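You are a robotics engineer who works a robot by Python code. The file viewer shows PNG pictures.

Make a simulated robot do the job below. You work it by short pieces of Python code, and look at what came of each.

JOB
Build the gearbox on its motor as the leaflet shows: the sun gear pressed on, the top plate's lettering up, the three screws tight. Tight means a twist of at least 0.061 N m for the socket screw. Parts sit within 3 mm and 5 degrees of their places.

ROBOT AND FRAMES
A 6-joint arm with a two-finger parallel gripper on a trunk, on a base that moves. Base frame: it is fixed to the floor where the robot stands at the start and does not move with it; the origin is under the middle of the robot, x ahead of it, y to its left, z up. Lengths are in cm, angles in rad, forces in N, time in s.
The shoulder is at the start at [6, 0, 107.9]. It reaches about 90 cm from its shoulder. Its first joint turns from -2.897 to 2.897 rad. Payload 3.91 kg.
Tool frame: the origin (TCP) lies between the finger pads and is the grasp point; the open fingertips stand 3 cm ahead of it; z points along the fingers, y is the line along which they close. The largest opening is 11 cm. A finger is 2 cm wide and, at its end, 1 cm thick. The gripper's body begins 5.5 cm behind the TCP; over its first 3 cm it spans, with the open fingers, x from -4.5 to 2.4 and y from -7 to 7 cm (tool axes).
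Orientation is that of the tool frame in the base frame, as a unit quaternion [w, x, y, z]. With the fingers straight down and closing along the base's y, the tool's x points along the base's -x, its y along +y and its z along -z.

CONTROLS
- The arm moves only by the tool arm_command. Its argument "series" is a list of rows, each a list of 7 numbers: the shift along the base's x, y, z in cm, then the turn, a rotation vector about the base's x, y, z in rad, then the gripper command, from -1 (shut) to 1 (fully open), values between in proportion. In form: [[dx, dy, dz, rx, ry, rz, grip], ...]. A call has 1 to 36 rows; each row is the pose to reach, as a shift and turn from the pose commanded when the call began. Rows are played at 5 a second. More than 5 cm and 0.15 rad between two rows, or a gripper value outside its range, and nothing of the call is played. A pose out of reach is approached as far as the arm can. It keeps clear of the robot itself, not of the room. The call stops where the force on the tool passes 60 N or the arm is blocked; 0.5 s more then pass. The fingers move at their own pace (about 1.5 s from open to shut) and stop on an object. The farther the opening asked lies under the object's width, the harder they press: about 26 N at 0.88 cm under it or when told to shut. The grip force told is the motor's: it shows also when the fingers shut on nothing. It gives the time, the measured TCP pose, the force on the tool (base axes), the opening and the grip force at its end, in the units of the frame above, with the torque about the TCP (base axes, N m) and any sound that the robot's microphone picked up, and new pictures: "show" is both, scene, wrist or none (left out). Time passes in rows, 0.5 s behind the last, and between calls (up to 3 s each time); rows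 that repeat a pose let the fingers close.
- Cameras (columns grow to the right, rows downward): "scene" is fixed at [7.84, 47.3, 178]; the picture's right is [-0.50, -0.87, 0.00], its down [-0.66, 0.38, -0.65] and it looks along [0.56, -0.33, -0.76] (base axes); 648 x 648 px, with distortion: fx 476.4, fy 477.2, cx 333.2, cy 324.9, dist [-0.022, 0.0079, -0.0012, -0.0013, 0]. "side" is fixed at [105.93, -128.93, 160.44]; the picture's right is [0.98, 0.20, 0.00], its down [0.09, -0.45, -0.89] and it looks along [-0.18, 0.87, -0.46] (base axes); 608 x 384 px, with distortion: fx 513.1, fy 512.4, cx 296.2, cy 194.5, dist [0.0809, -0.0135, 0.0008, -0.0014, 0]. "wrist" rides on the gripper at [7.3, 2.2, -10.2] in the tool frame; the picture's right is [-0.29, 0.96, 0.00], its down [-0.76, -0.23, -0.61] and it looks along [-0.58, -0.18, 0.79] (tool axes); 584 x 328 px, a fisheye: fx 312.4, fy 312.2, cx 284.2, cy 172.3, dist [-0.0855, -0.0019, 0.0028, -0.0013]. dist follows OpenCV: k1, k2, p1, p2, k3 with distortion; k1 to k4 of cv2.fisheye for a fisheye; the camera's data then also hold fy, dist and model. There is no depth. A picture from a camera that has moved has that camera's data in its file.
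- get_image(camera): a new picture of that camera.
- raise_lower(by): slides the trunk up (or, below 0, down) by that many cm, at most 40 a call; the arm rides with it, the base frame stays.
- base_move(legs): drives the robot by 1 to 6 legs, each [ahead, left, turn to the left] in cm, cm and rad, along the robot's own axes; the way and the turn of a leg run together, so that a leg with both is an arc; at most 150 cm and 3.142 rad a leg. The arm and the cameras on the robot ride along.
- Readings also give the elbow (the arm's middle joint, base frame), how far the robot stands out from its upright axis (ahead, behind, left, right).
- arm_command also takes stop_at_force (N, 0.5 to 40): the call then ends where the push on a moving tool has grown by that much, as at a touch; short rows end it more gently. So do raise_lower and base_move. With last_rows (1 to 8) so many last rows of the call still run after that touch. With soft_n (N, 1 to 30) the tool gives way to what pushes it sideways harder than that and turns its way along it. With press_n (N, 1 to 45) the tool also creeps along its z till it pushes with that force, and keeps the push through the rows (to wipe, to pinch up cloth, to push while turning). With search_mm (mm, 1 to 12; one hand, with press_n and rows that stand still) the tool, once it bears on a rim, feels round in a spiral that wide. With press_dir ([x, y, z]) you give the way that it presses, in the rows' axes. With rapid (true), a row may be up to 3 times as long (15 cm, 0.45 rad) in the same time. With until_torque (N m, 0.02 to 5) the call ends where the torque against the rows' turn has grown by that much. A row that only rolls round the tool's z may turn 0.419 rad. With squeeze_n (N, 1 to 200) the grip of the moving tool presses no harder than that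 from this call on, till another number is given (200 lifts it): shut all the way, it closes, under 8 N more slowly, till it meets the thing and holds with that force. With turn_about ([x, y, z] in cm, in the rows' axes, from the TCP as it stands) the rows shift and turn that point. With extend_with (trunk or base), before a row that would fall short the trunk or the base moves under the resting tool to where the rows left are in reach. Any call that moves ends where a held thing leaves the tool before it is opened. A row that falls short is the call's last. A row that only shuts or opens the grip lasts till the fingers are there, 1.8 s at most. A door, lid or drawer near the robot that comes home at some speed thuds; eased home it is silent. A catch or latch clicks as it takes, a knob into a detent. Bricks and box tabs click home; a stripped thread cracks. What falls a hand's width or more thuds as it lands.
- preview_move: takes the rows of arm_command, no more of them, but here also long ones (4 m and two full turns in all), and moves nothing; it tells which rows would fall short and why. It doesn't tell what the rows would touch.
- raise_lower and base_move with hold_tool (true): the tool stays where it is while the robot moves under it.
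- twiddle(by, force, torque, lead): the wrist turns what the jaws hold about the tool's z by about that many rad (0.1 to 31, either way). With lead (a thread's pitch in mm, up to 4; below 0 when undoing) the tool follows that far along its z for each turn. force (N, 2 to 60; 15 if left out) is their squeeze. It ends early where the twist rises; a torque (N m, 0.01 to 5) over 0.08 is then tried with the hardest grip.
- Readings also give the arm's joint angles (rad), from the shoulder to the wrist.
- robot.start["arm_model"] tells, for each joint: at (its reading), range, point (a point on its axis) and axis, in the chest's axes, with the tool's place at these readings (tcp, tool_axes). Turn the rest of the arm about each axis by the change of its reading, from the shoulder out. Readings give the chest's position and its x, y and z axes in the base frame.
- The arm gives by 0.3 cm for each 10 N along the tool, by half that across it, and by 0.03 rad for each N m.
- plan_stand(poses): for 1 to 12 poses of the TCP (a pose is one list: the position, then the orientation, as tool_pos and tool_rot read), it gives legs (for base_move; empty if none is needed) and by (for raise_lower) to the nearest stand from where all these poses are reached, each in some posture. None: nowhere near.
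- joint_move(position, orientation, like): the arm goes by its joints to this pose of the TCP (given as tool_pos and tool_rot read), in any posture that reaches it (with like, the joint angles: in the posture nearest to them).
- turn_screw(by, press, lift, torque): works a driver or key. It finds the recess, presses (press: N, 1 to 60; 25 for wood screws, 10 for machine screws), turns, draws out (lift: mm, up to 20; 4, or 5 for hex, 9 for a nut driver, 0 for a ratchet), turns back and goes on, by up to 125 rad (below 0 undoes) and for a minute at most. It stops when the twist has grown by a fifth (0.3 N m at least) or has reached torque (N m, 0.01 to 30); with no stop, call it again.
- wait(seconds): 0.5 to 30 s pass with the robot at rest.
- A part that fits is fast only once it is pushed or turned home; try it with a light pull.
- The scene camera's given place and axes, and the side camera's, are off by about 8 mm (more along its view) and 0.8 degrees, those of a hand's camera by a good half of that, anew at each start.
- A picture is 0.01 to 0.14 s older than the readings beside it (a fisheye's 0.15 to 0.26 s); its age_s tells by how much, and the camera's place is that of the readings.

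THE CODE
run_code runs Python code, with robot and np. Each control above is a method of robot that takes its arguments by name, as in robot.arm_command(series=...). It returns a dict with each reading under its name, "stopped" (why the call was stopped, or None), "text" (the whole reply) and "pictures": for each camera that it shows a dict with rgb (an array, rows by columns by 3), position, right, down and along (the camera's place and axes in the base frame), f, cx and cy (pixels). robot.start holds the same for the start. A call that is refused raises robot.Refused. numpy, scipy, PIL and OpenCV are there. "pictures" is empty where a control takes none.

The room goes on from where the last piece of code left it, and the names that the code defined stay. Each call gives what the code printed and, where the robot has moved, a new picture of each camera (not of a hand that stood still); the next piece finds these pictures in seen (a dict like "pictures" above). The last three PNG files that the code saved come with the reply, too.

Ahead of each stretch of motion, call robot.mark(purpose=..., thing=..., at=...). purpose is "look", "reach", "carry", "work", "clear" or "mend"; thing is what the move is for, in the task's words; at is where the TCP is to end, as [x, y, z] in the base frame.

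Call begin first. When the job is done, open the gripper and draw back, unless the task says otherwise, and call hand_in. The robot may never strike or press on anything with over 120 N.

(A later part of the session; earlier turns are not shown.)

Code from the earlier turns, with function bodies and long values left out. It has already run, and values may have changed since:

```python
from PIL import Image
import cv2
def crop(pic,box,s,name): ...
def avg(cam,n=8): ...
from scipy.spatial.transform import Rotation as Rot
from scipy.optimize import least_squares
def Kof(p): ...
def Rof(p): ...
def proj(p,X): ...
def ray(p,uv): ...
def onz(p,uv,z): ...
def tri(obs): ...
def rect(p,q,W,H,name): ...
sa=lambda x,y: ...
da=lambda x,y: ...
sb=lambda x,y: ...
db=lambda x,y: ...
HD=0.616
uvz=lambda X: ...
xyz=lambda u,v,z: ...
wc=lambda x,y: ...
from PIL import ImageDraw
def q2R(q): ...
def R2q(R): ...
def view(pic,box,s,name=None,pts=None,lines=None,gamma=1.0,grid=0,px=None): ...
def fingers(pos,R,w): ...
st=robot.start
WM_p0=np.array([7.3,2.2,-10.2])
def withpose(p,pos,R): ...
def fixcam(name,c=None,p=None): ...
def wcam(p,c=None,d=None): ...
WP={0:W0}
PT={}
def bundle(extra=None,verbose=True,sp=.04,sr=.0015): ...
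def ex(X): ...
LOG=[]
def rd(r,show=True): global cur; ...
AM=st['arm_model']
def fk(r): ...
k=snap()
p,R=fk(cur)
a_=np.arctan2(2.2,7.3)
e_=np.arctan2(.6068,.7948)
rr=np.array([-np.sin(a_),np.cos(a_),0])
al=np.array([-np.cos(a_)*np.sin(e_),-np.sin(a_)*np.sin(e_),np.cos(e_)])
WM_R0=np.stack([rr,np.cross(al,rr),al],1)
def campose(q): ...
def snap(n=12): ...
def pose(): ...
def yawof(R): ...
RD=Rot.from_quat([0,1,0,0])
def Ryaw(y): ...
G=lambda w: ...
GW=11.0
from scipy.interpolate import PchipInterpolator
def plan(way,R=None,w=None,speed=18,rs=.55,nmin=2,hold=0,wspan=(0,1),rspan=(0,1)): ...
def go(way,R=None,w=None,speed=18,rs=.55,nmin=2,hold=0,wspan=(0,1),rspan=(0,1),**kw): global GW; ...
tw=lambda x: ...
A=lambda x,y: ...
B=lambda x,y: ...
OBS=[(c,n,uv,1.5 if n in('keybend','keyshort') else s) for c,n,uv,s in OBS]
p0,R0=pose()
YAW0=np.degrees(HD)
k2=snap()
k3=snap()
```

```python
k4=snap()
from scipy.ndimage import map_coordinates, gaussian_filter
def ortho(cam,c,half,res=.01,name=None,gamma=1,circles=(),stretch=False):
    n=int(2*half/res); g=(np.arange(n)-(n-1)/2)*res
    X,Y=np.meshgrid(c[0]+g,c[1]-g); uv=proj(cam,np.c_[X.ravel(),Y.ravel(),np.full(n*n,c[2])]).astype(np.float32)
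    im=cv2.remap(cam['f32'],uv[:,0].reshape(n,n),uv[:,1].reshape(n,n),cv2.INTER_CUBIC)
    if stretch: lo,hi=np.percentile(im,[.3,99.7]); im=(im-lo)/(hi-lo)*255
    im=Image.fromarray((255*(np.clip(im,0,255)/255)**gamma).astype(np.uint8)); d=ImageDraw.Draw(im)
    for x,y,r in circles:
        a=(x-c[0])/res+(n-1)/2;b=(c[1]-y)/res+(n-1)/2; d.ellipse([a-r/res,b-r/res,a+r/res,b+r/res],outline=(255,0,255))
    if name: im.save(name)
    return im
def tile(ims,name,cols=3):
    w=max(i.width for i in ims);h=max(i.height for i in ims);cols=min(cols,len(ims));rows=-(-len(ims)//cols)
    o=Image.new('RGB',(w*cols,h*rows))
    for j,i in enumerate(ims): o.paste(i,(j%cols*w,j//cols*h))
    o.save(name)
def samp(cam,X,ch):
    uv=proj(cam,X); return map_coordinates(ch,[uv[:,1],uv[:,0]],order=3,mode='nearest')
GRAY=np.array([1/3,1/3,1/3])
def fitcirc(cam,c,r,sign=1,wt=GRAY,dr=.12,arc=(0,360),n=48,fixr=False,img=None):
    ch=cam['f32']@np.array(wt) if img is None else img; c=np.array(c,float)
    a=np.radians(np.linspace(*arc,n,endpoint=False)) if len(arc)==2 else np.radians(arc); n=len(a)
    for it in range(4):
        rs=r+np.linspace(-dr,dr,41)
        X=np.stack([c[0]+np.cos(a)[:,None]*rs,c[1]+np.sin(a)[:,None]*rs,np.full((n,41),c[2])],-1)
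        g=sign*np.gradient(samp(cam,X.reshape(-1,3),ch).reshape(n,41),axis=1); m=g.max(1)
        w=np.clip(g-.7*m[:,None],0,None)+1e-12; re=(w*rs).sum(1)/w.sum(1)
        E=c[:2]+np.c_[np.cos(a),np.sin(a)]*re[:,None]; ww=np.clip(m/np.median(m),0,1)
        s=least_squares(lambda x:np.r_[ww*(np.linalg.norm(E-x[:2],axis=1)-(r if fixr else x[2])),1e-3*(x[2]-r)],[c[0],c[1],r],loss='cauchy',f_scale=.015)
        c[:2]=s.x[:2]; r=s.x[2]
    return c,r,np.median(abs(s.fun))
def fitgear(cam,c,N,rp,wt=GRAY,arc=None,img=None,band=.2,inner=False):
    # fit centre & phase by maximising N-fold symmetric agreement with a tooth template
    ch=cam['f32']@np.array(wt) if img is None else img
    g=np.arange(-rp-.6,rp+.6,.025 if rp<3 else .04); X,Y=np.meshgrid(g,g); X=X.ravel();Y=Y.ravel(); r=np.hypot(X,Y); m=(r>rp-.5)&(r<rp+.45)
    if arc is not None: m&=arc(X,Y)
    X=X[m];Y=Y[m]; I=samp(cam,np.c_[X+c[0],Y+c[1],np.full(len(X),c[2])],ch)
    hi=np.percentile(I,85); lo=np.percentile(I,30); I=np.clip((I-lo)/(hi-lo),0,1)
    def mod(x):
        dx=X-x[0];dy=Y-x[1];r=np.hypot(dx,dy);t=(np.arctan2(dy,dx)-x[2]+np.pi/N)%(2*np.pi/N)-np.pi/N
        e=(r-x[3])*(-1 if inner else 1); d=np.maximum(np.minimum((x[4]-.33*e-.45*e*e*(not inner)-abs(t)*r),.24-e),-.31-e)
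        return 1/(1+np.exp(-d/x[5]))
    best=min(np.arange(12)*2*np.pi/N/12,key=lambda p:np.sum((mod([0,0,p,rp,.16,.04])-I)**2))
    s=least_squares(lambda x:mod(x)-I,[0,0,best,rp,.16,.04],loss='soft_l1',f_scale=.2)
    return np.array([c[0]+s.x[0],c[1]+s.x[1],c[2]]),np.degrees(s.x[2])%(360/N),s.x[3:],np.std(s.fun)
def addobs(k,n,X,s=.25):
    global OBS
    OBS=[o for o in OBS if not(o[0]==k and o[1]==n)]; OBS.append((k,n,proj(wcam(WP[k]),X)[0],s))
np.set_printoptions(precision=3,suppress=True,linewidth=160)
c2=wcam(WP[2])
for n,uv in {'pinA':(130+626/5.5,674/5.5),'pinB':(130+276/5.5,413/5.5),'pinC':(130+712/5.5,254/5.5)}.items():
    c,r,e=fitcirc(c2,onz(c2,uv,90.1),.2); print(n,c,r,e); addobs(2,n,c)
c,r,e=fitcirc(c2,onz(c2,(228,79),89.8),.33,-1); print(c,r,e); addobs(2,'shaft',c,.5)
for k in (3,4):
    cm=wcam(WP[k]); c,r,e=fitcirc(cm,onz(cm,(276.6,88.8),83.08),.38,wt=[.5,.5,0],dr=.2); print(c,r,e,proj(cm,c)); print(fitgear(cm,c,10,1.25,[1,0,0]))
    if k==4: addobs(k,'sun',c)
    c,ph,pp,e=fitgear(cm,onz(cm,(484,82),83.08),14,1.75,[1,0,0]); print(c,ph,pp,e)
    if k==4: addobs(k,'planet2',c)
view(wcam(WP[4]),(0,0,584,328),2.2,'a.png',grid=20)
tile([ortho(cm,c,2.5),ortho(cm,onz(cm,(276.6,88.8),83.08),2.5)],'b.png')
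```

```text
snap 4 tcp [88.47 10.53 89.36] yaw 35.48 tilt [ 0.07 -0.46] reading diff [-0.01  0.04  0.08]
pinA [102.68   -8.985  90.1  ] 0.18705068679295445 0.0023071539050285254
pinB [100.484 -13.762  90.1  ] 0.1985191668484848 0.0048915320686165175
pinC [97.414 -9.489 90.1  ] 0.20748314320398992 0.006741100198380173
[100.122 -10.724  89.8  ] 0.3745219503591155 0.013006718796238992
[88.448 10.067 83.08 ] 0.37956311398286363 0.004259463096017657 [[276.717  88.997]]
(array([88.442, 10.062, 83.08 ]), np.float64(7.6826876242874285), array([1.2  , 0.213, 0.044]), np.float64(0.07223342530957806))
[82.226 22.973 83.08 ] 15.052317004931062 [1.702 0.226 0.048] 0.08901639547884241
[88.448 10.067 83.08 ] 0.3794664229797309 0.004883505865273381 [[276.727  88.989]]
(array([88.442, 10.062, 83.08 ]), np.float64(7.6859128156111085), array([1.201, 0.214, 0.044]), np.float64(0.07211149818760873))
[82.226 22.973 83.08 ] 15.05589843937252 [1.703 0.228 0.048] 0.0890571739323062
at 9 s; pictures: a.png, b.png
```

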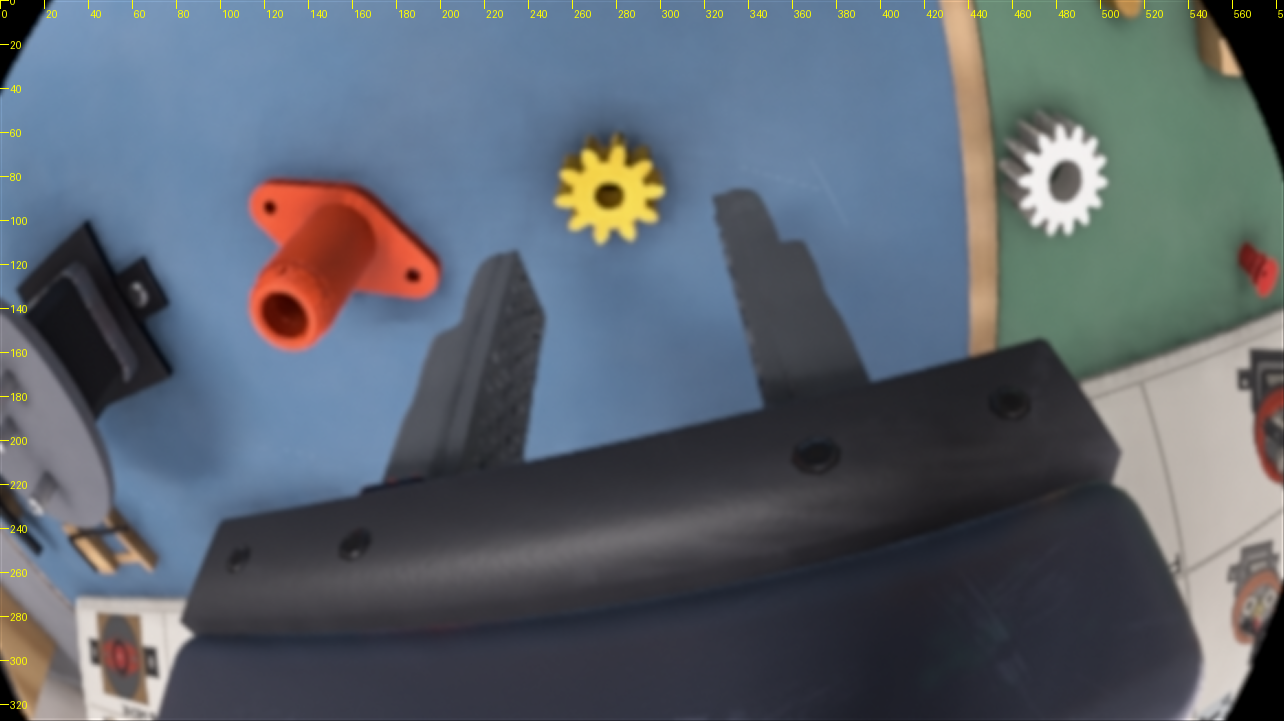

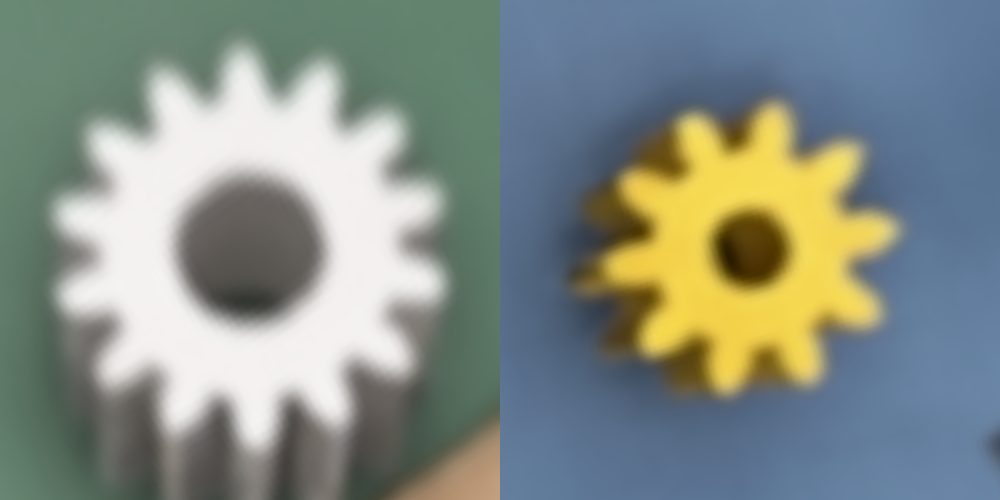

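```python
for k in (1,2,4):
    cm=wcam(WP[k]); print(k,{n:proj(cm,PT[n])[0] for n in('sun','redtop','planet2','scr1','scr2','scr3')})
for k in (1,2):
    cm=wcam(WP[k]); c,ph,pp,e=fitgear(cm,PT['sun']+[-.2,-.1,0],10,1.25,[1,0,0]); print(k,c,ph,pp,e); addobs(k,'sun',c)
c,ph,pp,e=fitgear(wcam(WP[1]),PT['planet3']+[-.2,-.1,0],14,1.75,[1,0,0]); print(c,ph,pp,e); addobs(1,'planet3',c)
c,ph,pp,e=fitgear(wcam(WP[1]),PT['planet2']+[-.2,-.1,0],14,1.75,[1,0,0]); print(c,ph,pp,e); addobs(1,'planet2',c,.4)
for n in('pinA','pinB','pinC'):
    cm=wcam(WP[1]); uv=[o[2] for o in OBS if o[0]==1 and o[1]==n][0]
    c,r,e=fitcirc(cm,onz(cm,uv,90.1),.2,dr=.18); print(n,c,r,e); addobs(1,n,c)
for k in (1,2,4):
    cm=wcam(WP[k]); c,r,e=fitcirc(cm,PT['redtop']+[-.2,-.1,0],.6,wt=[1,0,0],dr=.25); print('red',c,r,e); addobs(k,'redtop',c,.5)
def ex(X):
    z=lambda k:X[k][2]
    r=list(np.array([z('planet1')-z('planet2'),z('planet1')-z('planet3'),z('b1')-z('b2'),z('b1')-z('b3'),z('pinA')-z('pinB'),z('pinA')-z('pinC'),z('scr1')-z('scr2'),z('scr1')-z('scr3')])/.01)
    r+=list((X['shaft']-(X['pinA']+X['pinB']+X['pinC'])/3)[:2]/.005)
    return np.array(r)
bundle(ex,sp=.01,sr=.0003)
tile([view(wcam(WP[4]),(200,70,380,170),6,lines=fingers(WP[4]['tp'],WP[4]['tR'],4.4),grid=10)],'a.png')
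view(wcam(WP[2]),(0,0,584,328),2.2,'b.png',pts=list(PT.values()),lines=fingers(WP[2]['tp'],WP[2]['tR'],7.5))
```

```text
1 {'sun': array([433.717,  28.582]), 'redtop': array([393.434,  34.754]), 'planet2': array([496.289,  35.601]), 'scr1': array([204.286,  62.269]), 'scr2': array([186.577,  69.682]), 'scr3': array([169.857,  77.049])}
2 {'sun': array([490.84 ,  34.218]), 'redtop': array([436.751,  41.206]), 'planet2': array([561.784,  51.889]), 'scr1': array([112.96 ,  93.583]), 'scr2': array([ 92.24 , 105.675]), 'scr3': array([ 74.561, 116.699])}
4 {'sun': array([277.584,  93.06 ]), 'redtop': array([128.734, 149.346]), 'planet2': array([484.313,  85.557]), 'scr1': array([ -9.827, 178.732]), 'scr2': array([-14.867, 183.9  ]), 'scr3': array([-19.191, 188.422])}
1 [88.686 10.259 83.077] 7.950354044354818 [1.025 0.381 0.089] 0.06522243088395681
2 [88.49  10.167 83.077] 7.674354985992398 [1.134 0.265 0.064] 0.07925298722619852
[111.659 -36.555  83.066] 16.37841372900148 [ 2.037 -0.558  0.096] 0.06645226759870138
[82.411 23.243 83.069] 21.568588186988457 [ 2.028 -0.602  0.1  ] 0.0589968037413751
pinA [102.825  -8.84   90.1  ] 0.15039041124647642 0.0033298615780829044
pinB [100.698 -13.61   90.1  ] 0.14690690455467528 0.0016729014733517969
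pinC [97.638 -9.353 90.1  ] 0.15774400250061624 0.002660695139621888
red [92.782  2.606 86.741] 0.6472480435844822 0.009503817236798558
red [92.575  2.491 86.741] 0.7155302282958228 0.0038869297299972683
red [92.342  2.608 86.741] 0.7011088490158076 0.006046509686475243
cost 31.198079715771204
scene [ 1.384 -0.113 -2.075] [-0.657  0.458 -1.179] +- [0.205 0.331 0.236] [0.11  0.156 0.094]
side [ 0.959 -0.054  0.298] [-0.312 -0.379  0.521] +- [0.336 0.229 0.298] [0.109 0.127 0.107]
wrist [-0.471 -0.18  -0.513] [-0.237  0.319 -0.006] +- [0.051 0.043 0.084] [0.071 0.067 0.066]
b1 [48.943 50.971 82.907] uv [13.324 69.397] +- [0.125 0.153 0.145]
b2 [74.748 43.31  82.907] uv [-7.838 86.032] +- [0.113 0.125 0.145]
b3 [66.914 24.961 82.907] uv [-18.288  69.037] +- [0.114 0.119 0.145]
black [72.447 16.292 82.736] uv [-28.56   68.544] +- [0.116 0.113 0.162]
brass [74.991 22.453 82.672] uv [-25.002  74.18 ] +- [0.119 0.114 0.162]
keybend [119.095 -18.048  83.057] uv [-83.541  86.777] +- [0.341 0.441 0.413]
keyshort [121.835 -16.287  82.918] uv [-83.687  90.031] +- [0.344 0.442 0.416]
keytip [113.574 -10.651  82.874] uv [-74.313  86.544] +- [0.111 0.081 0.162]
leg [72.026 13.416 -0.005] uv [-30.665  66.539] +- [0.531 0.493 0.1  ]
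pinA [102.65   -8.973  90.057] uv [-66.632  78.598] +- [0.068 0.044 0.111]
pinB [100.489 -13.748  90.057] uv [-69.281  74.075] +- [0.064 0.048 0.111]
pinC [97.42  -9.477 90.056] uv [-64.022  74.039] +- [0.056 0.042 0.111]
planet1 [62.368 29.94  82.951] uv [-11.598  68.203] +- [0.107 0.12  0.117]
planet2 [82.228 23.034 82.951] uv [-28.708  80.423] +- [0.055 0.077 0.117]
planet3 [111.463 -36.752  82.952] uv [-94.397  69.741] +- [0.102 0.089 0.117]
redtop [92.539  2.559 86.523] uv [-51.378  77.009] +- [0.059 0.048 0.095]
scr1 [106.417 -22.039  83.498] uv [-79.473  74.124] +- [0.095 0.079 0.129]
scr2 [108.287 -24.608  83.498] uv [-82.651  74.166] +- [0.099 0.083 0.129]
scr3 [110.157 -27.192  83.497] uv [-85.84   74.199] +- [0.103 0.087 0.129]
shaft [100.186 -10.732  89.618] uv [-66.645  75.571] +- [0.061 0.042 0.123]
sun [88.441 10.077 83.059] uv [-42.874  78.008] +- [0.054 0.042 0.099]
at 9 s; pictures: a.png, b.png
```

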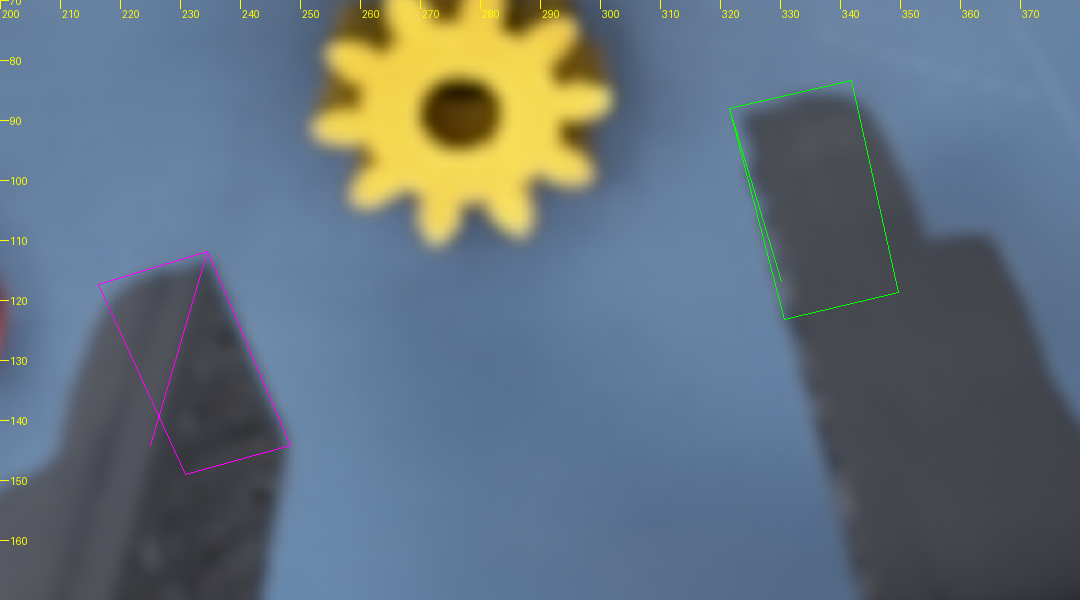

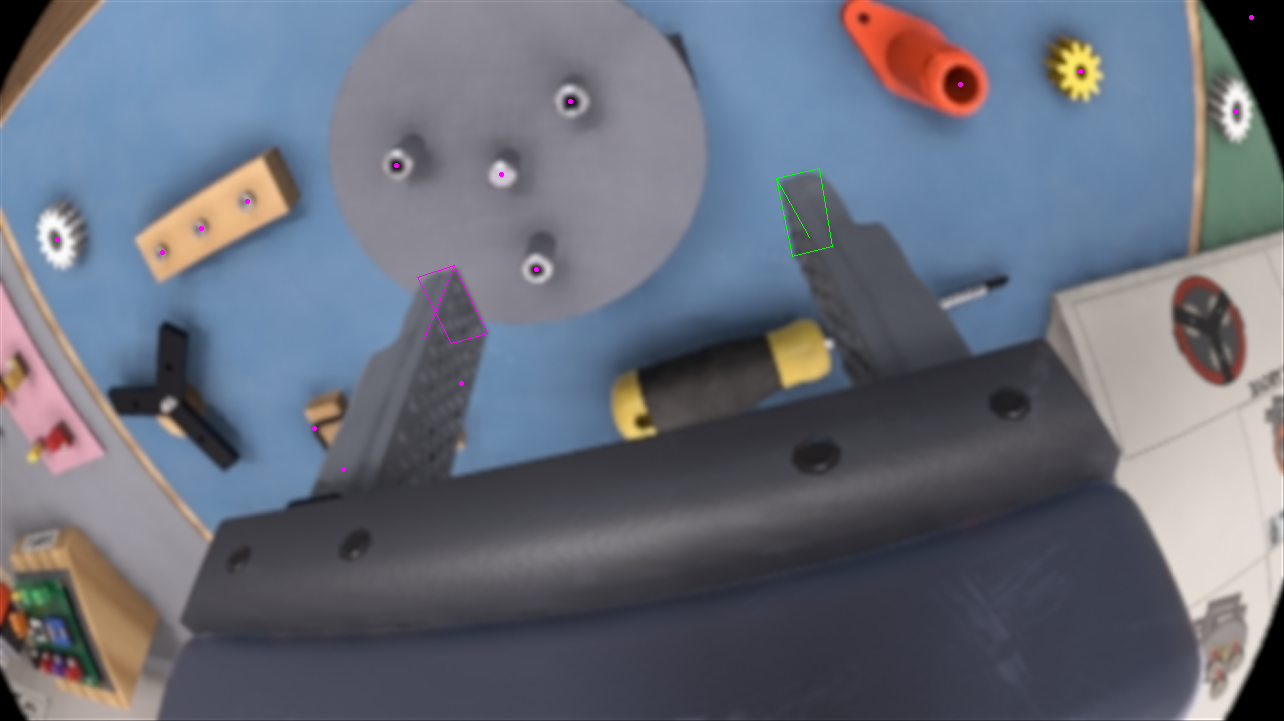

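```python
for k in (1,2,4):
    r=WP[k]['r']; p,R=fk(r); Cx=np.array(r['chest axes']).T
    print(k,r['chest position'],r['robot x, y, heading'],r['chest axes'][0],r['chest axes'][2],'fk-cam',np.array([51.16,-14.95,107.9])+Cx@p-WP[k]['tp'],np.degrees((Rot.from_matrix(Cx@R)*WP[k]['tR'].inv()).as_rotvec()),r['joint angles'])
for z in (88.4,88.8):
    print(fitcirc(wcam(WP[1]),[100.19,-10.73,z],5.7,-1,[1,0,-.7],dr=.3),fitcirc(wcam(WP[2]),[100.19,-10.73,z],5.7,-1,[1,0,-.7],dr=.3,arc=list(range(30,170,5))+list(range(290,360,5))))
robot.mark(purpose='reach',thing='sun gear',at=[88.44,10.08,85.25])
go([[88.44,10.08,87.5],[88.44,10.08,85.25]],43.7,4.0,speed=6,hold=1)
k=snap(); cm=wcam(WP[k]); c,ph,pp,e=fitgear(cm,PT['sun'],10,1.25,[1,0,0]); print(c,ph,pp,e,'in tool',WP[k]['tR'].inv().apply(c-WP[k]['tp']))
view(cm,(200,70,380,190),6,'a.png',lines=fingers(WP[k]['tp'],WP[k]['tR'],4.0),grid=10)
```

```text
1 [51.16, -14.95, 107.99] [51.07, -15.01, 0.605] [0.8237, 0.5671, -0.0005] [0.0004, 0.0003, 1.0] fk-cam [-0.105  0.114  0.055] [-0.093 -0.085  0.054] [0.625, 0.284, 0.0, 1.358, 0.0, 1.499, -0.625]
2 [51.17, -14.95, 107.99] [51.07, -15.01, 0.605] [0.8237, 0.5671, -0.0006] [0.0005, 0.0003, 1.0] fk-cam [ 0.046 -0.002  0.116] [ 0.126 -0.052  0.219] [0.508, 0.6, 0.0, 1.59, 0.005, 0.951, -0.524]
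4 [51.1, -14.85, 107.82] [51.07, -15.01, 0.605] [0.8237, 0.5671, -0.0008] [0.0004, 0.0008, 1.0] fk-cam [ 0.064 -0.017  0.123] [0.018 0.022 0.085] [0.002, 0.682, 0.0, 1.782, -0.01, 0.681, -0.012]
(array([100.138, -10.73 ,  88.4  ]), np.float64(5.906746280231788), np.float64(0.008488664082341885)) (array([100.128, -10.753,  88.4  ]), np.float64(5.938927882300995), np.float64(0.005696356794376946))
(array([100.037, -10.771,  88.8  ]), np.float64(5.847746842311795), np.float64(0.008294490485123223)) (array([ 99.976, -10.73 ,  88.8  ]), np.float64(5.816421824905197), np.float64(0.005654728270252781))
t 10.0 pos [88.57, 10.08, 85.46] yaw 43.69 tilt [-0.298  0.127] F [0.0, 0.1, 0.4] M [-0.05, 0.0, -0.01] w 4.1 g 0.1 stop None
    {"joints allow a turn about the tool's z of": [3.142, -2.793]}
snap 5 tcp [88.673  9.944 85.344] yaw 43.70 tilt [-0.027  0.118] reading diff [-0.103  0.136  0.116]
[88.665 10.093 83.059] 8.041118416058763 [1.201 0.202 0.044] 0.09097412144422212 in tool [-0.095  0.108  2.285]
at 10 s; pictures: scene, wrist, side, a.png
```

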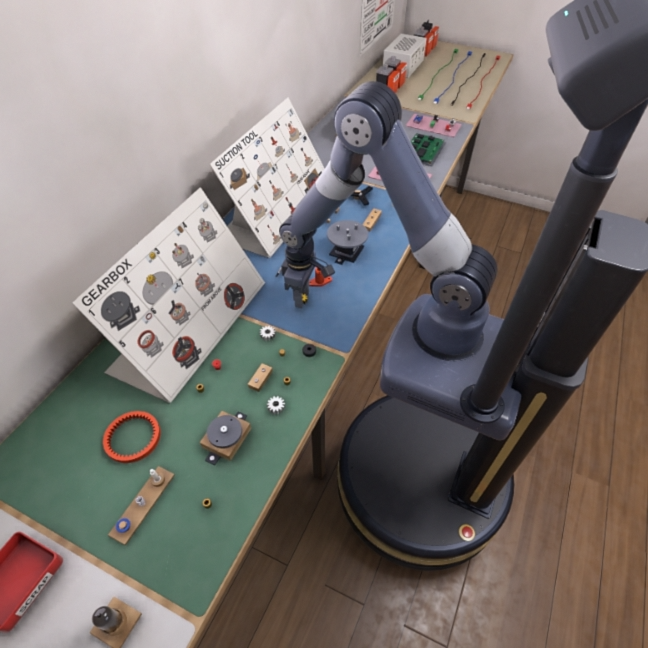

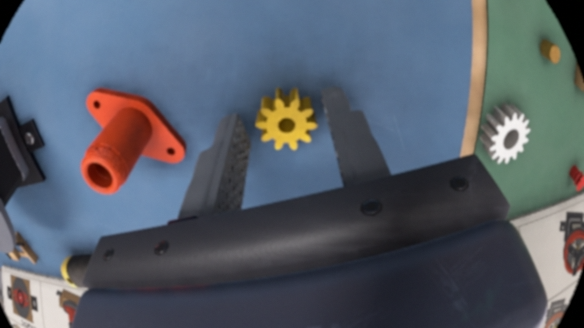

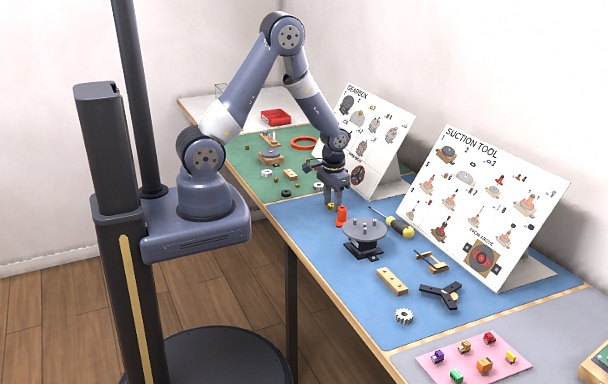

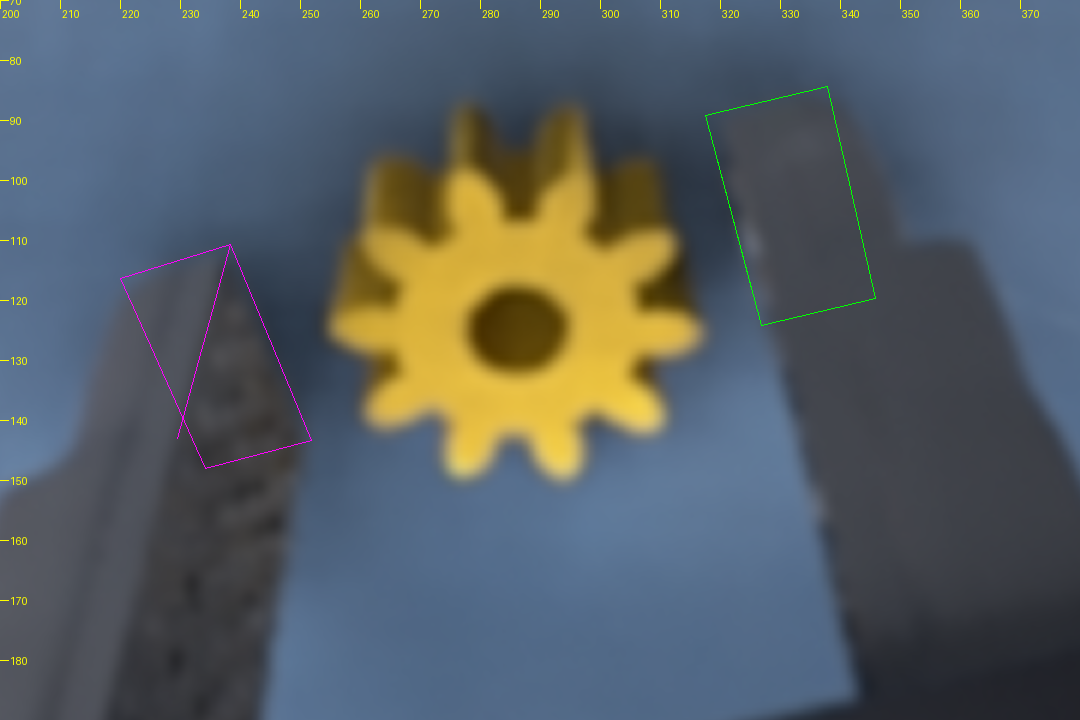

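```python
CH=np.array([51.14,-14.92,107.9])
def fkw(r):
    p,R=fk(r); Cx=np.array(r['chest axes']).T; return CH+Cx@p,Rot.from_matrix(Cx@R)
for k in (1,2,4,5):
    r=WP[k]['r']; p,R=fkw(r); print(k,r['chest position'],r['joint angles'],'fk',p,'fk-cam',p-WP[k]['tp'],np.degrees((R*WP[k]['tR'].inv()).as_rotvec()),'fk-read',p-r['tool_pos'],np.degrees((R*q2R(r['tool_rot']).inv()).as_rotvec()))
for src in ('cam','read','fk'):
  for k,holes in ((4,[(122.5,94),(187.5,125)]),(5,[(97,104),(171,152)])):
    q=dict(WP[k]); r=q['r']; q['d']=np.zeros(6)
    if src=='read': q['tp'],q['tR']=np.array(r['tool_pos']),q2R(r['tool_rot'])
    if src=='fk': q['tp'],q['tR']=fkw(r)
    cm=wcam(q)
    print(src,k,fitgear(cm,PT['sun'],10,1.25,[1,0,0])[:2],fitgear(cm,PT['planet2'],14,1.75,[1,0,0])[:2],fitcirc(cm,PT['redtop'],.7,wt=[1,0,0],dr=.25)[0],[fitcirc(cm,onz(cm,h,82.3),.2,wt=[1,0,0],dr=.15)[0] for h in holes])
```

```text
1 [51.16, -14.95, 107.99] [0.625, 0.284, 0.0, 1.358, 0.0, 1.499, -0.625] fk [ 96.679 -12.44  117.811] fk-cam [-0.125  0.144  0.055] [-0.093 -0.085  0.054] fk-read [ 0.009 -0.05   0.071] [ 0.025 -0.142 -0.004]
2 [51.17, -14.95, 107.99] [0.508, 0.6, 0.0, 1.59, 0.005, 0.951, -0.524] fk [99.557 -7.319 97.194] fk-cam [0.026 0.028 0.116] [ 0.126 -0.052  0.219] fk-read [0.037 0.061 0.014] [ 0.151 -0.15   0.13 ]
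4 [51.1, -14.85, 107.82] [0.002, 0.682, 0.0, 1.782, -0.01, 0.681, -0.012] fk [88.518 10.546 89.482] fk-cam [0.044 0.013 0.123] [0.018 0.022 0.085] fk-read [ 0.058 -0.024  0.042] [-0.081 -0.05   0.037]
5 [51.1, -14.85, 107.82] [0.021, 0.78, 0.0, 1.794, 0.007, 0.567, -0.188] fk [88.6    9.951 85.434] fk-cam [-0.073  0.006  0.09 ] [0.047 0.062 0.073] fk-read [ 0.03  -0.129 -0.026] [ 0.037 -0.209  0.088]
cam 4 (array([88.431, 10.066, 83.059]), np.float64(7.713460492531304)) (array([82.23 , 23.032, 82.951]), np.float64(14.855687073088815)) [92.513  2.557 86.523] [array([91.881, -0.049, 82.3  ]), array([92.99 ,  5.202, 82.3  ])]
cam 5 (array([88.665, 10.093, 83.059]), np.float64(8.041118416058763)) (array([82.355, 23.038, 82.951]), np.float64(15.237986796237234)) [92.837  2.579 86.523] [array([92.207, -0.046, 82.3  ]), array([93.266,  5.234, 82.3  ])]
read 4 (array([88.442, 10.123, 83.059]), np.float64(7.7447424410375225)) (array([82.201, 23.171, 82.951]), np.float64(14.874136896171906)) [92.552  2.576 86.523] [array([91.901, -0.025, 82.3  ]), array([93.014,  5.244, 82.3  ])]
read 5 (array([88.606, 10.26 , 83.059]), np.float64(7.988198440519542)) (array([82.244, 23.356, 82.951]), np.float64(24.789323654490644)) [92.842  2.673 86.523] [array([92.157,  0.042, 82.3  ]), array([93.222,  5.36 , 82.3  ])]
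fk 4 (array([88.522, 10.094, 83.059]), np.float64(7.789473340161918)) (array([82.257, 23.15 , 82.951]), np.float64(14.929849888266483)) [92.662  2.526 86.523] [array([92.006, -0.085, 82.3  ]), array([93.116,  5.204, 82.3  ])]
fk 5 (array([88.633, 10.125, 83.059]), np.float64(8.099068993242023)) (array([82.262, 23.175, 82.951]), np.float64(15.275527814795334)) [92.862  2.557 86.523] [array([92.199, -0.07 , 82.3  ]), array([93.261,  5.241, 82.3  ])]
at 10 s; pictures: none, as the robot has not moved
```

```python
def fuse(r,q):
    a,Ra=campose(q); b,Rb=np.array(r['tool_pos']),q2R(r['tool_rot']); c,Rc=fkw(r); c=c+[0,0,-.04+(7.1-r['trunk travel left (down, up)'][1])]
    w=np.array([.3,.3,.4]); return w@np.array([a,b,c]),Rot.concatenate([Ra,Rb,Rc]).mean(w)
for k,q in WP.items():
    if k: q['tp'],q['tR']=fuse(q['r'],q); q['d']=np.zeros(6)
def pose(): return fuse(cur,robot.get_image(camera='wrist')['pictures']['wrist'])
def snap(n=12):
    ps=[robot.get_image(camera='wrist')['pictures']['wrist'] for i in range(n)]
    q=dict(ps[-1]); q['f32']=np.mean([p['rgb'].astype(np.float32) for p in ps],0); q['rgb']=np.clip(q['f32']+.5,0,255).astype(np.uint8)
    q['tp'],q['tR']=fuse(cur,q); q['r']=LOG[-1]
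    k=max(WP)+1; WP[k]=q
    print('snap',k,'tcp',q['tp'],'yaw %.2f'%yawof(q['tR']),'tilt',np.degrees(q['tR'].apply([0,0,1])[:2]))
    return k
def tpose(k):
    q=WP[k]; d=q.get('d',np.zeros(6)); return q['tp']+d[:3],Rot.from_rotvec(d[3:])*q['tR']
def intool(k,X): p,R=tpose(k); return R.inv().apply(np.array(X)-p)
def toworld(k,x): p,R=tpose(k); return p+R.apply(x)
def grip(w,n=1,**kw):
    global GW
    r=rd(robot.arm_command(series=[[0,0,0,0,0,0,G(w)]]*n,**kw)); GW=w; return r
for k,holes in ((4,[(122.5,94),(187.5,125)]),(5,[(97,104),(171,152)])):
    cm=wcam(WP[k]); addobs(k,'sun',fitgear(cm,PT['sun'],10,1.25,[1,0,0])[0]); addobs(k,'planet2',fitgear(cm,PT['planet2']+[0,.1,0],14,1.75,[1,0,0])[0],.4); addobs(k,'redtop',fitcirc(cm,PT['redtop'],.7,wt=[1,0,0],dr=.25)[0],.6)
    for i,h in enumerate(holes): addobs(k,'rh%d'%i,fitcirc(cm,onz(cm,h,82.3),.2,wt=[1,0,0],dr=.15)[0],.4)
cm=wcam(WP[2]); addobs(2,'rh0',fitcirc(cm,onz(cm,(392.7,8.3),82.3),.2,wt=[1,0,0],dr=.15)[0],.4)
OBS.append((1,'rh0',B(135,94),.4))
robot.mark(purpose='reach',thing='sun gear',at=[88.6,10.0,85.4])
grip(0,2)
k=snap(); cm=wcam(WP[k]); c,ph,pp,e=fitgear(cm,PT['sun'],10,1.25,[1,0,0]); print(c,ph,pp,e,'in tool',intool(k,c))
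```

```text
t 11.0 pos [88.55, 10.07, 85.43] yaw 43.90 tilt [-0.149  0.063] F [-0.5, 0.3, -0.1] M [-0.03, -0.04, -0.03] w 2.69 g 25.9 stop None
    {'mean force': [0.02, 0.04, 0.2], "joints allow a turn about the tool's z of": [3.142, -2.793]}
snap 6 tcp [88.61   9.972 85.38 ] yaw 43.85 tilt [-0.076  0.091]
[88.718 10.052 83.059] 8.175683167446135 [1.292 0.164 0.046] 0.13877478723412806 in tool [-0.133 -0.022  2.321]
at 11 s; pictures: scene, wrist, side
```

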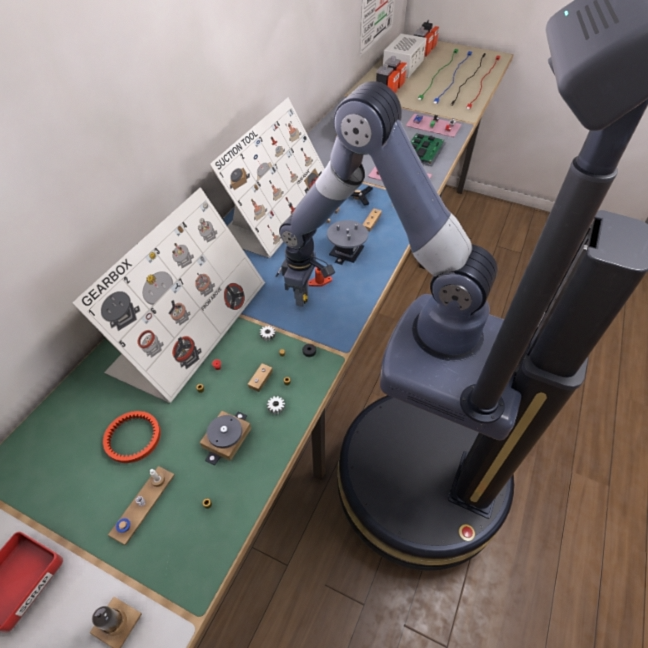

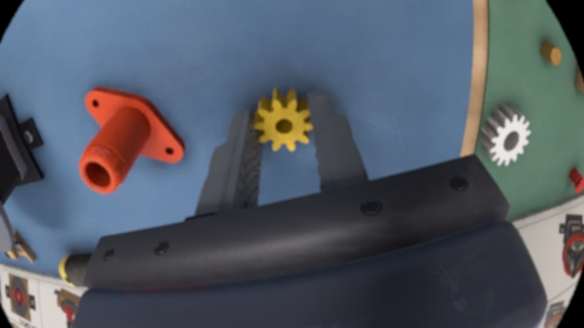

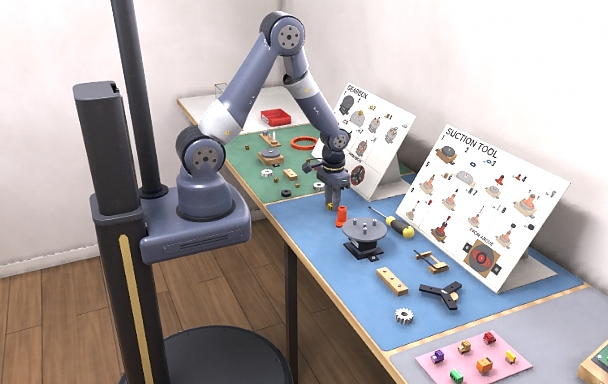

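```python
sun_t=intool(6,c)
tgt=np.array([100.19,-10.73,93.95]); tgt[:2]-=Ryaw(35.5).apply(sun_t)[:2]
robot.mark(purpose='carry',thing='sun gear',at=[float(tgt[0]),float(tgt[1]),92.2])
p0,_=pose()
go([p0+[0,0,2.5],p0+[1.5,-2.5,7.5],[95,-1.5,96],tgt+[-.6,1,2.2],tgt+[0,0,.8],tgt],35.5,speed=14,hold=1)
k=snap(); cm=wcam(WP[k])
for n in('pinA','pinB','pinC'):
    c,r,e=fitcirc(cm,PT[n],.2,dr=.18); print(n,c,r,e)
c,r,e=fitcirc(cm,toworld(k,sun_t),.38,wt=[.5,.5,0],dr=.2); print(c,r,e,intool(k,c))
view(cm,(170,0,410,220),5,'a.png',pts=[PT[n] for n in('pinA','pinB','pinC','shaft')],grid=10)
```

```text
t 14.4 pos [100.0, -10.93, 94.01] yaw 35.38 tilt [0.074 0.144] F [-1.0, 0.3, -0.5] M [0.0, -0.01, 0.02] w 2.69 g 26.0 stop None
    {"joints allow a turn about the tool's z of": [3.491, -2.269]}
snap 7 tcp [100.007 -10.958  93.961] yaw 35.37 tilt [0.036 0.131]
pinA [102.595  -8.868  90.057] 0.19561100978173565 0.007165168371029318
pinB [100.429 -13.678  90.057] 0.21194577540137924 0.003718328155570114
pinC [97.364 -9.401 90.056] 0.21804156761244153 0.004317188157518248
[100.125 -10.89   91.64 ] 0.3970136324824295 0.00399771463853797 [-0.131 -0.016  2.321]
at 14 s; pictures: scene, wrist, side, a.png
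```

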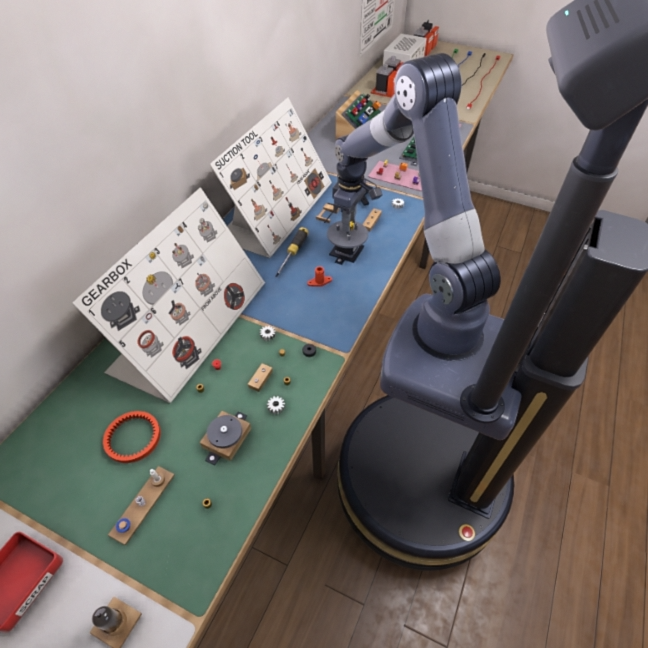

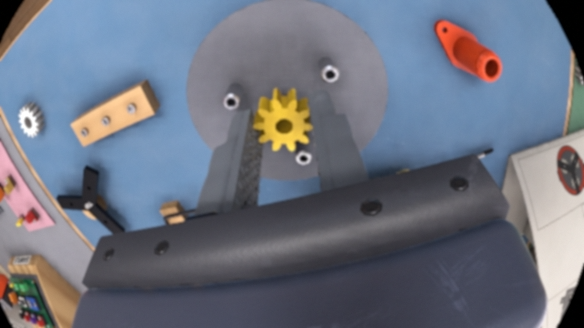

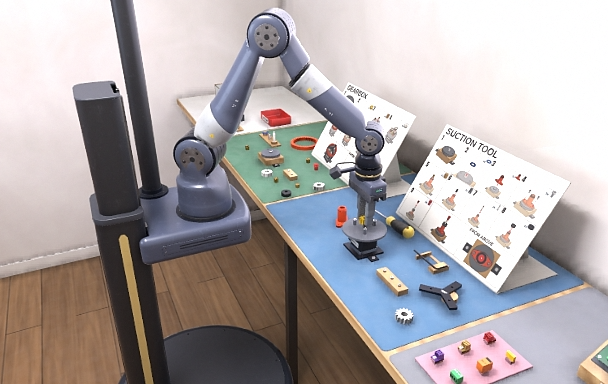

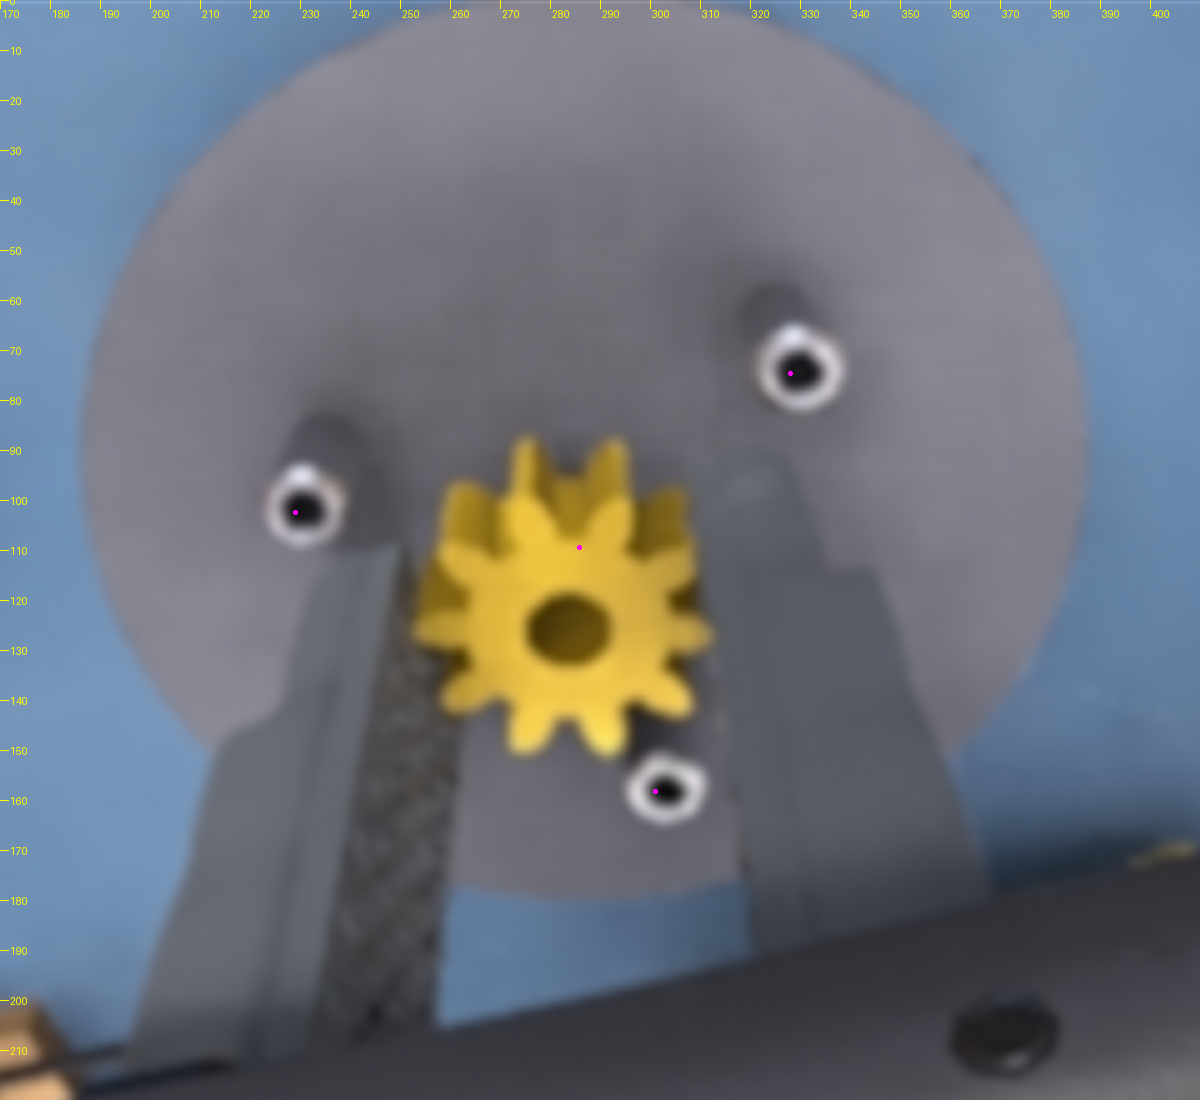

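```python
for n in('pinA','pinB','pinC'): addobs(k,n,fitcirc(cm,PT[n],.2,dr=.18)[0])
c,ph,pp,e=fitgear(cm,PT['planet3'],14,1.75,[1,0,0]); print('p3',c,ph,pp,e); addobs(k,'planet3',c,.4)
addobs(k,'redtop',fitcirc(cm,PT['redtop'],.7,wt=[1,0,0],dr=.25)[0],.6); addobs(k,'rh0',fitcirc(cm,[92.1,-.05,82.3],.2,wt=[1,0,0],dr=.18)[0],.4)
ex0=ex
def ex(X): return np.r_[ex0(X),(X['rh0'][2]-X['rh1'][2])/.01]
bundle(ex,sp=.07,sr=.002)
def motor_fix(k,names=('pinA','pinB','pinC')):
    cm=wcam(WP[k]); d=np.array([fitcirc(cm,PT[n],.2,dr=.18)[0]-PT[n] for n in names]); print('pin offsets',d[:,:2].ravel()); return d.mean(0)
def rel(d,R=None,w=None,speed=3,**kw):
    p,_=pose(); return go(p+np.atleast_2d(d),R,w,speed=speed,**kw)
cm=wcam(WP[k]); g=fitcirc(cm,toworld(k,sun_t),.38,wt=[.5,.5,0],dr=.2)[0]; err=PT['shaft']+motor_fix(k)-g; print('err',err)
rel([err[0],err[1],-.55],hold=1)
k=snap(); cm=wcam(WP[k]); g=fitcirc(cm,toworld(k,sun_t),.38,wt=[.5,.5,0],dr=.2)[0]; err=PT['shaft']+motor_fix(k)-g; print('err',err)
```

```text
p3 [111.477 -36.877  82.952] 18.381639898614708 [1.553 0.332 0.076] 0.09949863120402239
cost 26.003355983741045
scene [ 1.505 -0.387 -2.049] [-0.684  0.364 -1.014] +- [0.245 0.375 0.275] [0.128 0.181 0.119]
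side [0.422 0.044 0.252] [-0.287 -0.182  0.451] +- [0.41  0.261 0.313] [0.115 0.157 0.124]
wrist [-0.38  -0.174 -0.496] [-0.481  0.283  0.155] +- [0.087 0.077 0.104] [0.168 0.119 0.12 ]
b1 [49.15  50.921 83.061] uv [13.164 69.537] +- [0.162 0.2   0.163]
b2 [74.904 43.212 83.061] uv [-8.008 86.103] +- [0.156 0.165 0.163]
b3 [67.06  24.925 83.061] uv [-18.402  69.135] +- [0.134 0.146 0.163]
black [72.552 16.265 82.927] uv [-28.644  68.614] +- [0.131 0.134 0.171]
brass [75.11  22.409 82.883] uv [-25.107  74.252] +- [0.14  0.141 0.176]
keybend [119.011 -18.03   83.23 ] uv [-83.478  86.719] +- [0.355 0.45  0.421]
keyshort [121.753 -16.276  83.098] uv [-83.63  89.97] +- [0.359 0.452 0.424]
keytip [113.512 -10.649  83.053] uv [-74.276  86.495] +- [0.145 0.121 0.182]
leg [72.491 13.611 -0.004] uv [-30.775  67.031] +- [0.609 0.514 0.1  ]
pinA [102.58   -8.931  90.186] uv [-66.558  78.565] +- [0.105 0.089 0.129]
pinB [100.414 -13.69   90.186] uv [-69.19   74.048] +- [0.102 0.088 0.129]
pinC [97.376 -9.442 90.185] uv [-63.968  74.023] +- [0.095 0.084 0.129]
planet1 [62.534 29.902 83.127] uv [-11.725  68.316] +- [0.133 0.153 0.133]
planet2 [82.28  22.965 83.127] uv [-28.796  80.425] +- [0.105 0.124 0.133]
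planet3 [111.338 -36.699  83.127] uv [-94.282  69.67 ] +- [0.149 0.131 0.133]
redtop [92.552  2.553 86.66 ] uv [-51.391  77.015] +- [0.096 0.087 0.12 ]
rh0 [91.991 -0.09  82.336] uv [-53.223  75.031] +- [0.097 0.087 0.124]
rh1 [93.108  5.184 82.336] uv [-49.564  78.99 ] +- [0.103 0.089 0.124]
scr1 [106.34  -21.999  83.647] uv [-79.396  74.084] +- [0.132 0.115 0.147]
scr2 [108.203 -24.567  83.648] uv [-82.569  74.121] +- [0.137 0.119 0.147]
scr3 [110.066 -27.151  83.647] uv [-85.754  74.149] +- [0.143 0.125 0.147]
shaft [100.123 -10.687  89.757] uv [-66.572  75.545] +- [0.1   0.086 0.14 ]
sun [88.483 10.051 83.195] uv [-42.92   78.027] +- [0.098 0.087 0.134]
pin offsets [ 0.002  0.01  -0.005 -0.004  0.003 -0.002]
err [-0.049  0.223 -1.885]
t 15.2 pos [100.05, -10.67, 93.43] yaw 35.38 tilt [-0.035  0.109] F [0.5, 0.0, -0.2] M [-0.02, 0.0, 0.01] w 2.69 g 25.7 stop None
    {"joints allow a turn about the tool's z of": [3.491, -2.269]}
snap 8 tcp [100.06  -10.686  93.412] yaw 35.36 tilt [-0.004  0.15 ]
pin offsets [-0.016  0.027 -0.016  0.038 -0.019  0.019]
err [-0.056 -0.012 -1.334]
at 15 s; pictures: scene, wrist, side
```

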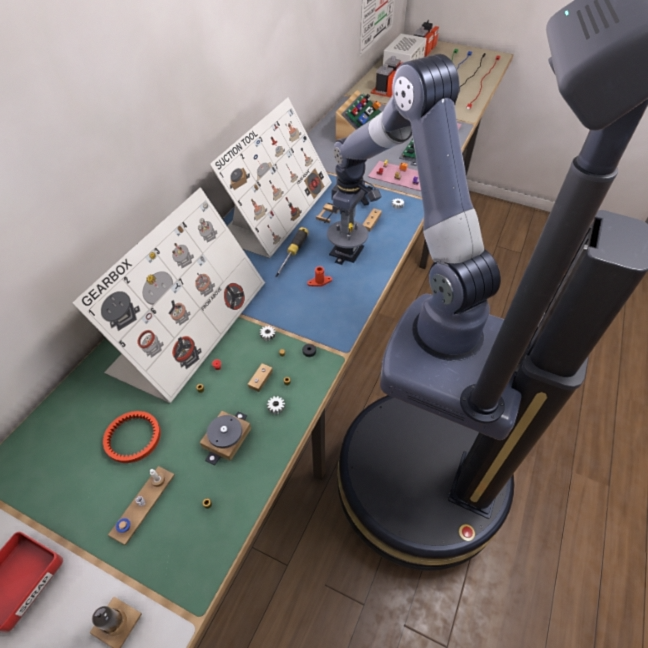

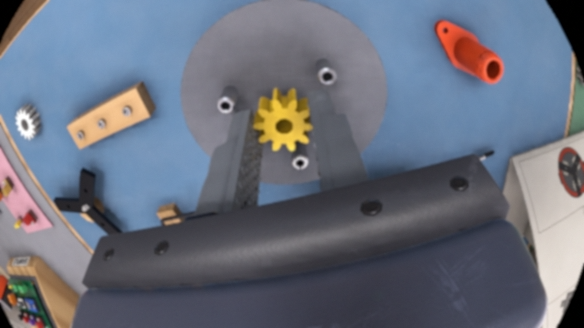

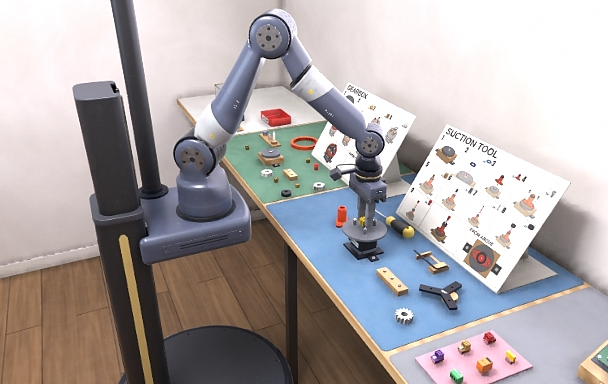

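```python
print('sun in tool at grasp',intool(5,PT['sun']))
rel([[-.03,0,-.15],[-.03,0,-1.1]],speed=.9,stop_at_force=5)
k=snap(); cm=wcam(WP[k]); g=fitcirc(cm,toworld(k,sun_t),.38,wt=[.5,.5,0],dr=.2)[0]; err=PT['shaft']+motor_fix(k)-g; print('err',err,intool(k,g))
view(cm,(200,50,370,190),6,'a.png',grid=10)
```

```text
sun in tool at grasp [-0.021  0.108  2.203]
t 16.6 pos [99.96, -10.55, 93.5] yaw 35.39 tilt [0.546 0.174] F [2.3, -0.5, 1.5] M [-0.01, -0.06, -0.03] w 2.69 g 26.1 stop stopped in row 4: the force on the tool changed by as much as was asked; the commanded pose now lies on the row's line, as far along as the tool got
    {"joints allow a turn about the tool's z of": [3.491, -2.269], 'stopped in row 4': "the force on the tool changed by as much as was asked; the commanded pose now lies on the row's line, as far along as the tool got"}
snap 9 tcp [ 99.949 -10.618  93.429] yaw 35.40 tilt [0.524 0.109]
pin offsets [ 0.017  0.036  0.     0.021 -0.034  0.025]
err [ 0.048 -0.078 -1.352] [-0.1   -0.032  2.321]
at 17 s; pictures: scene, wrist, side, a.png
```

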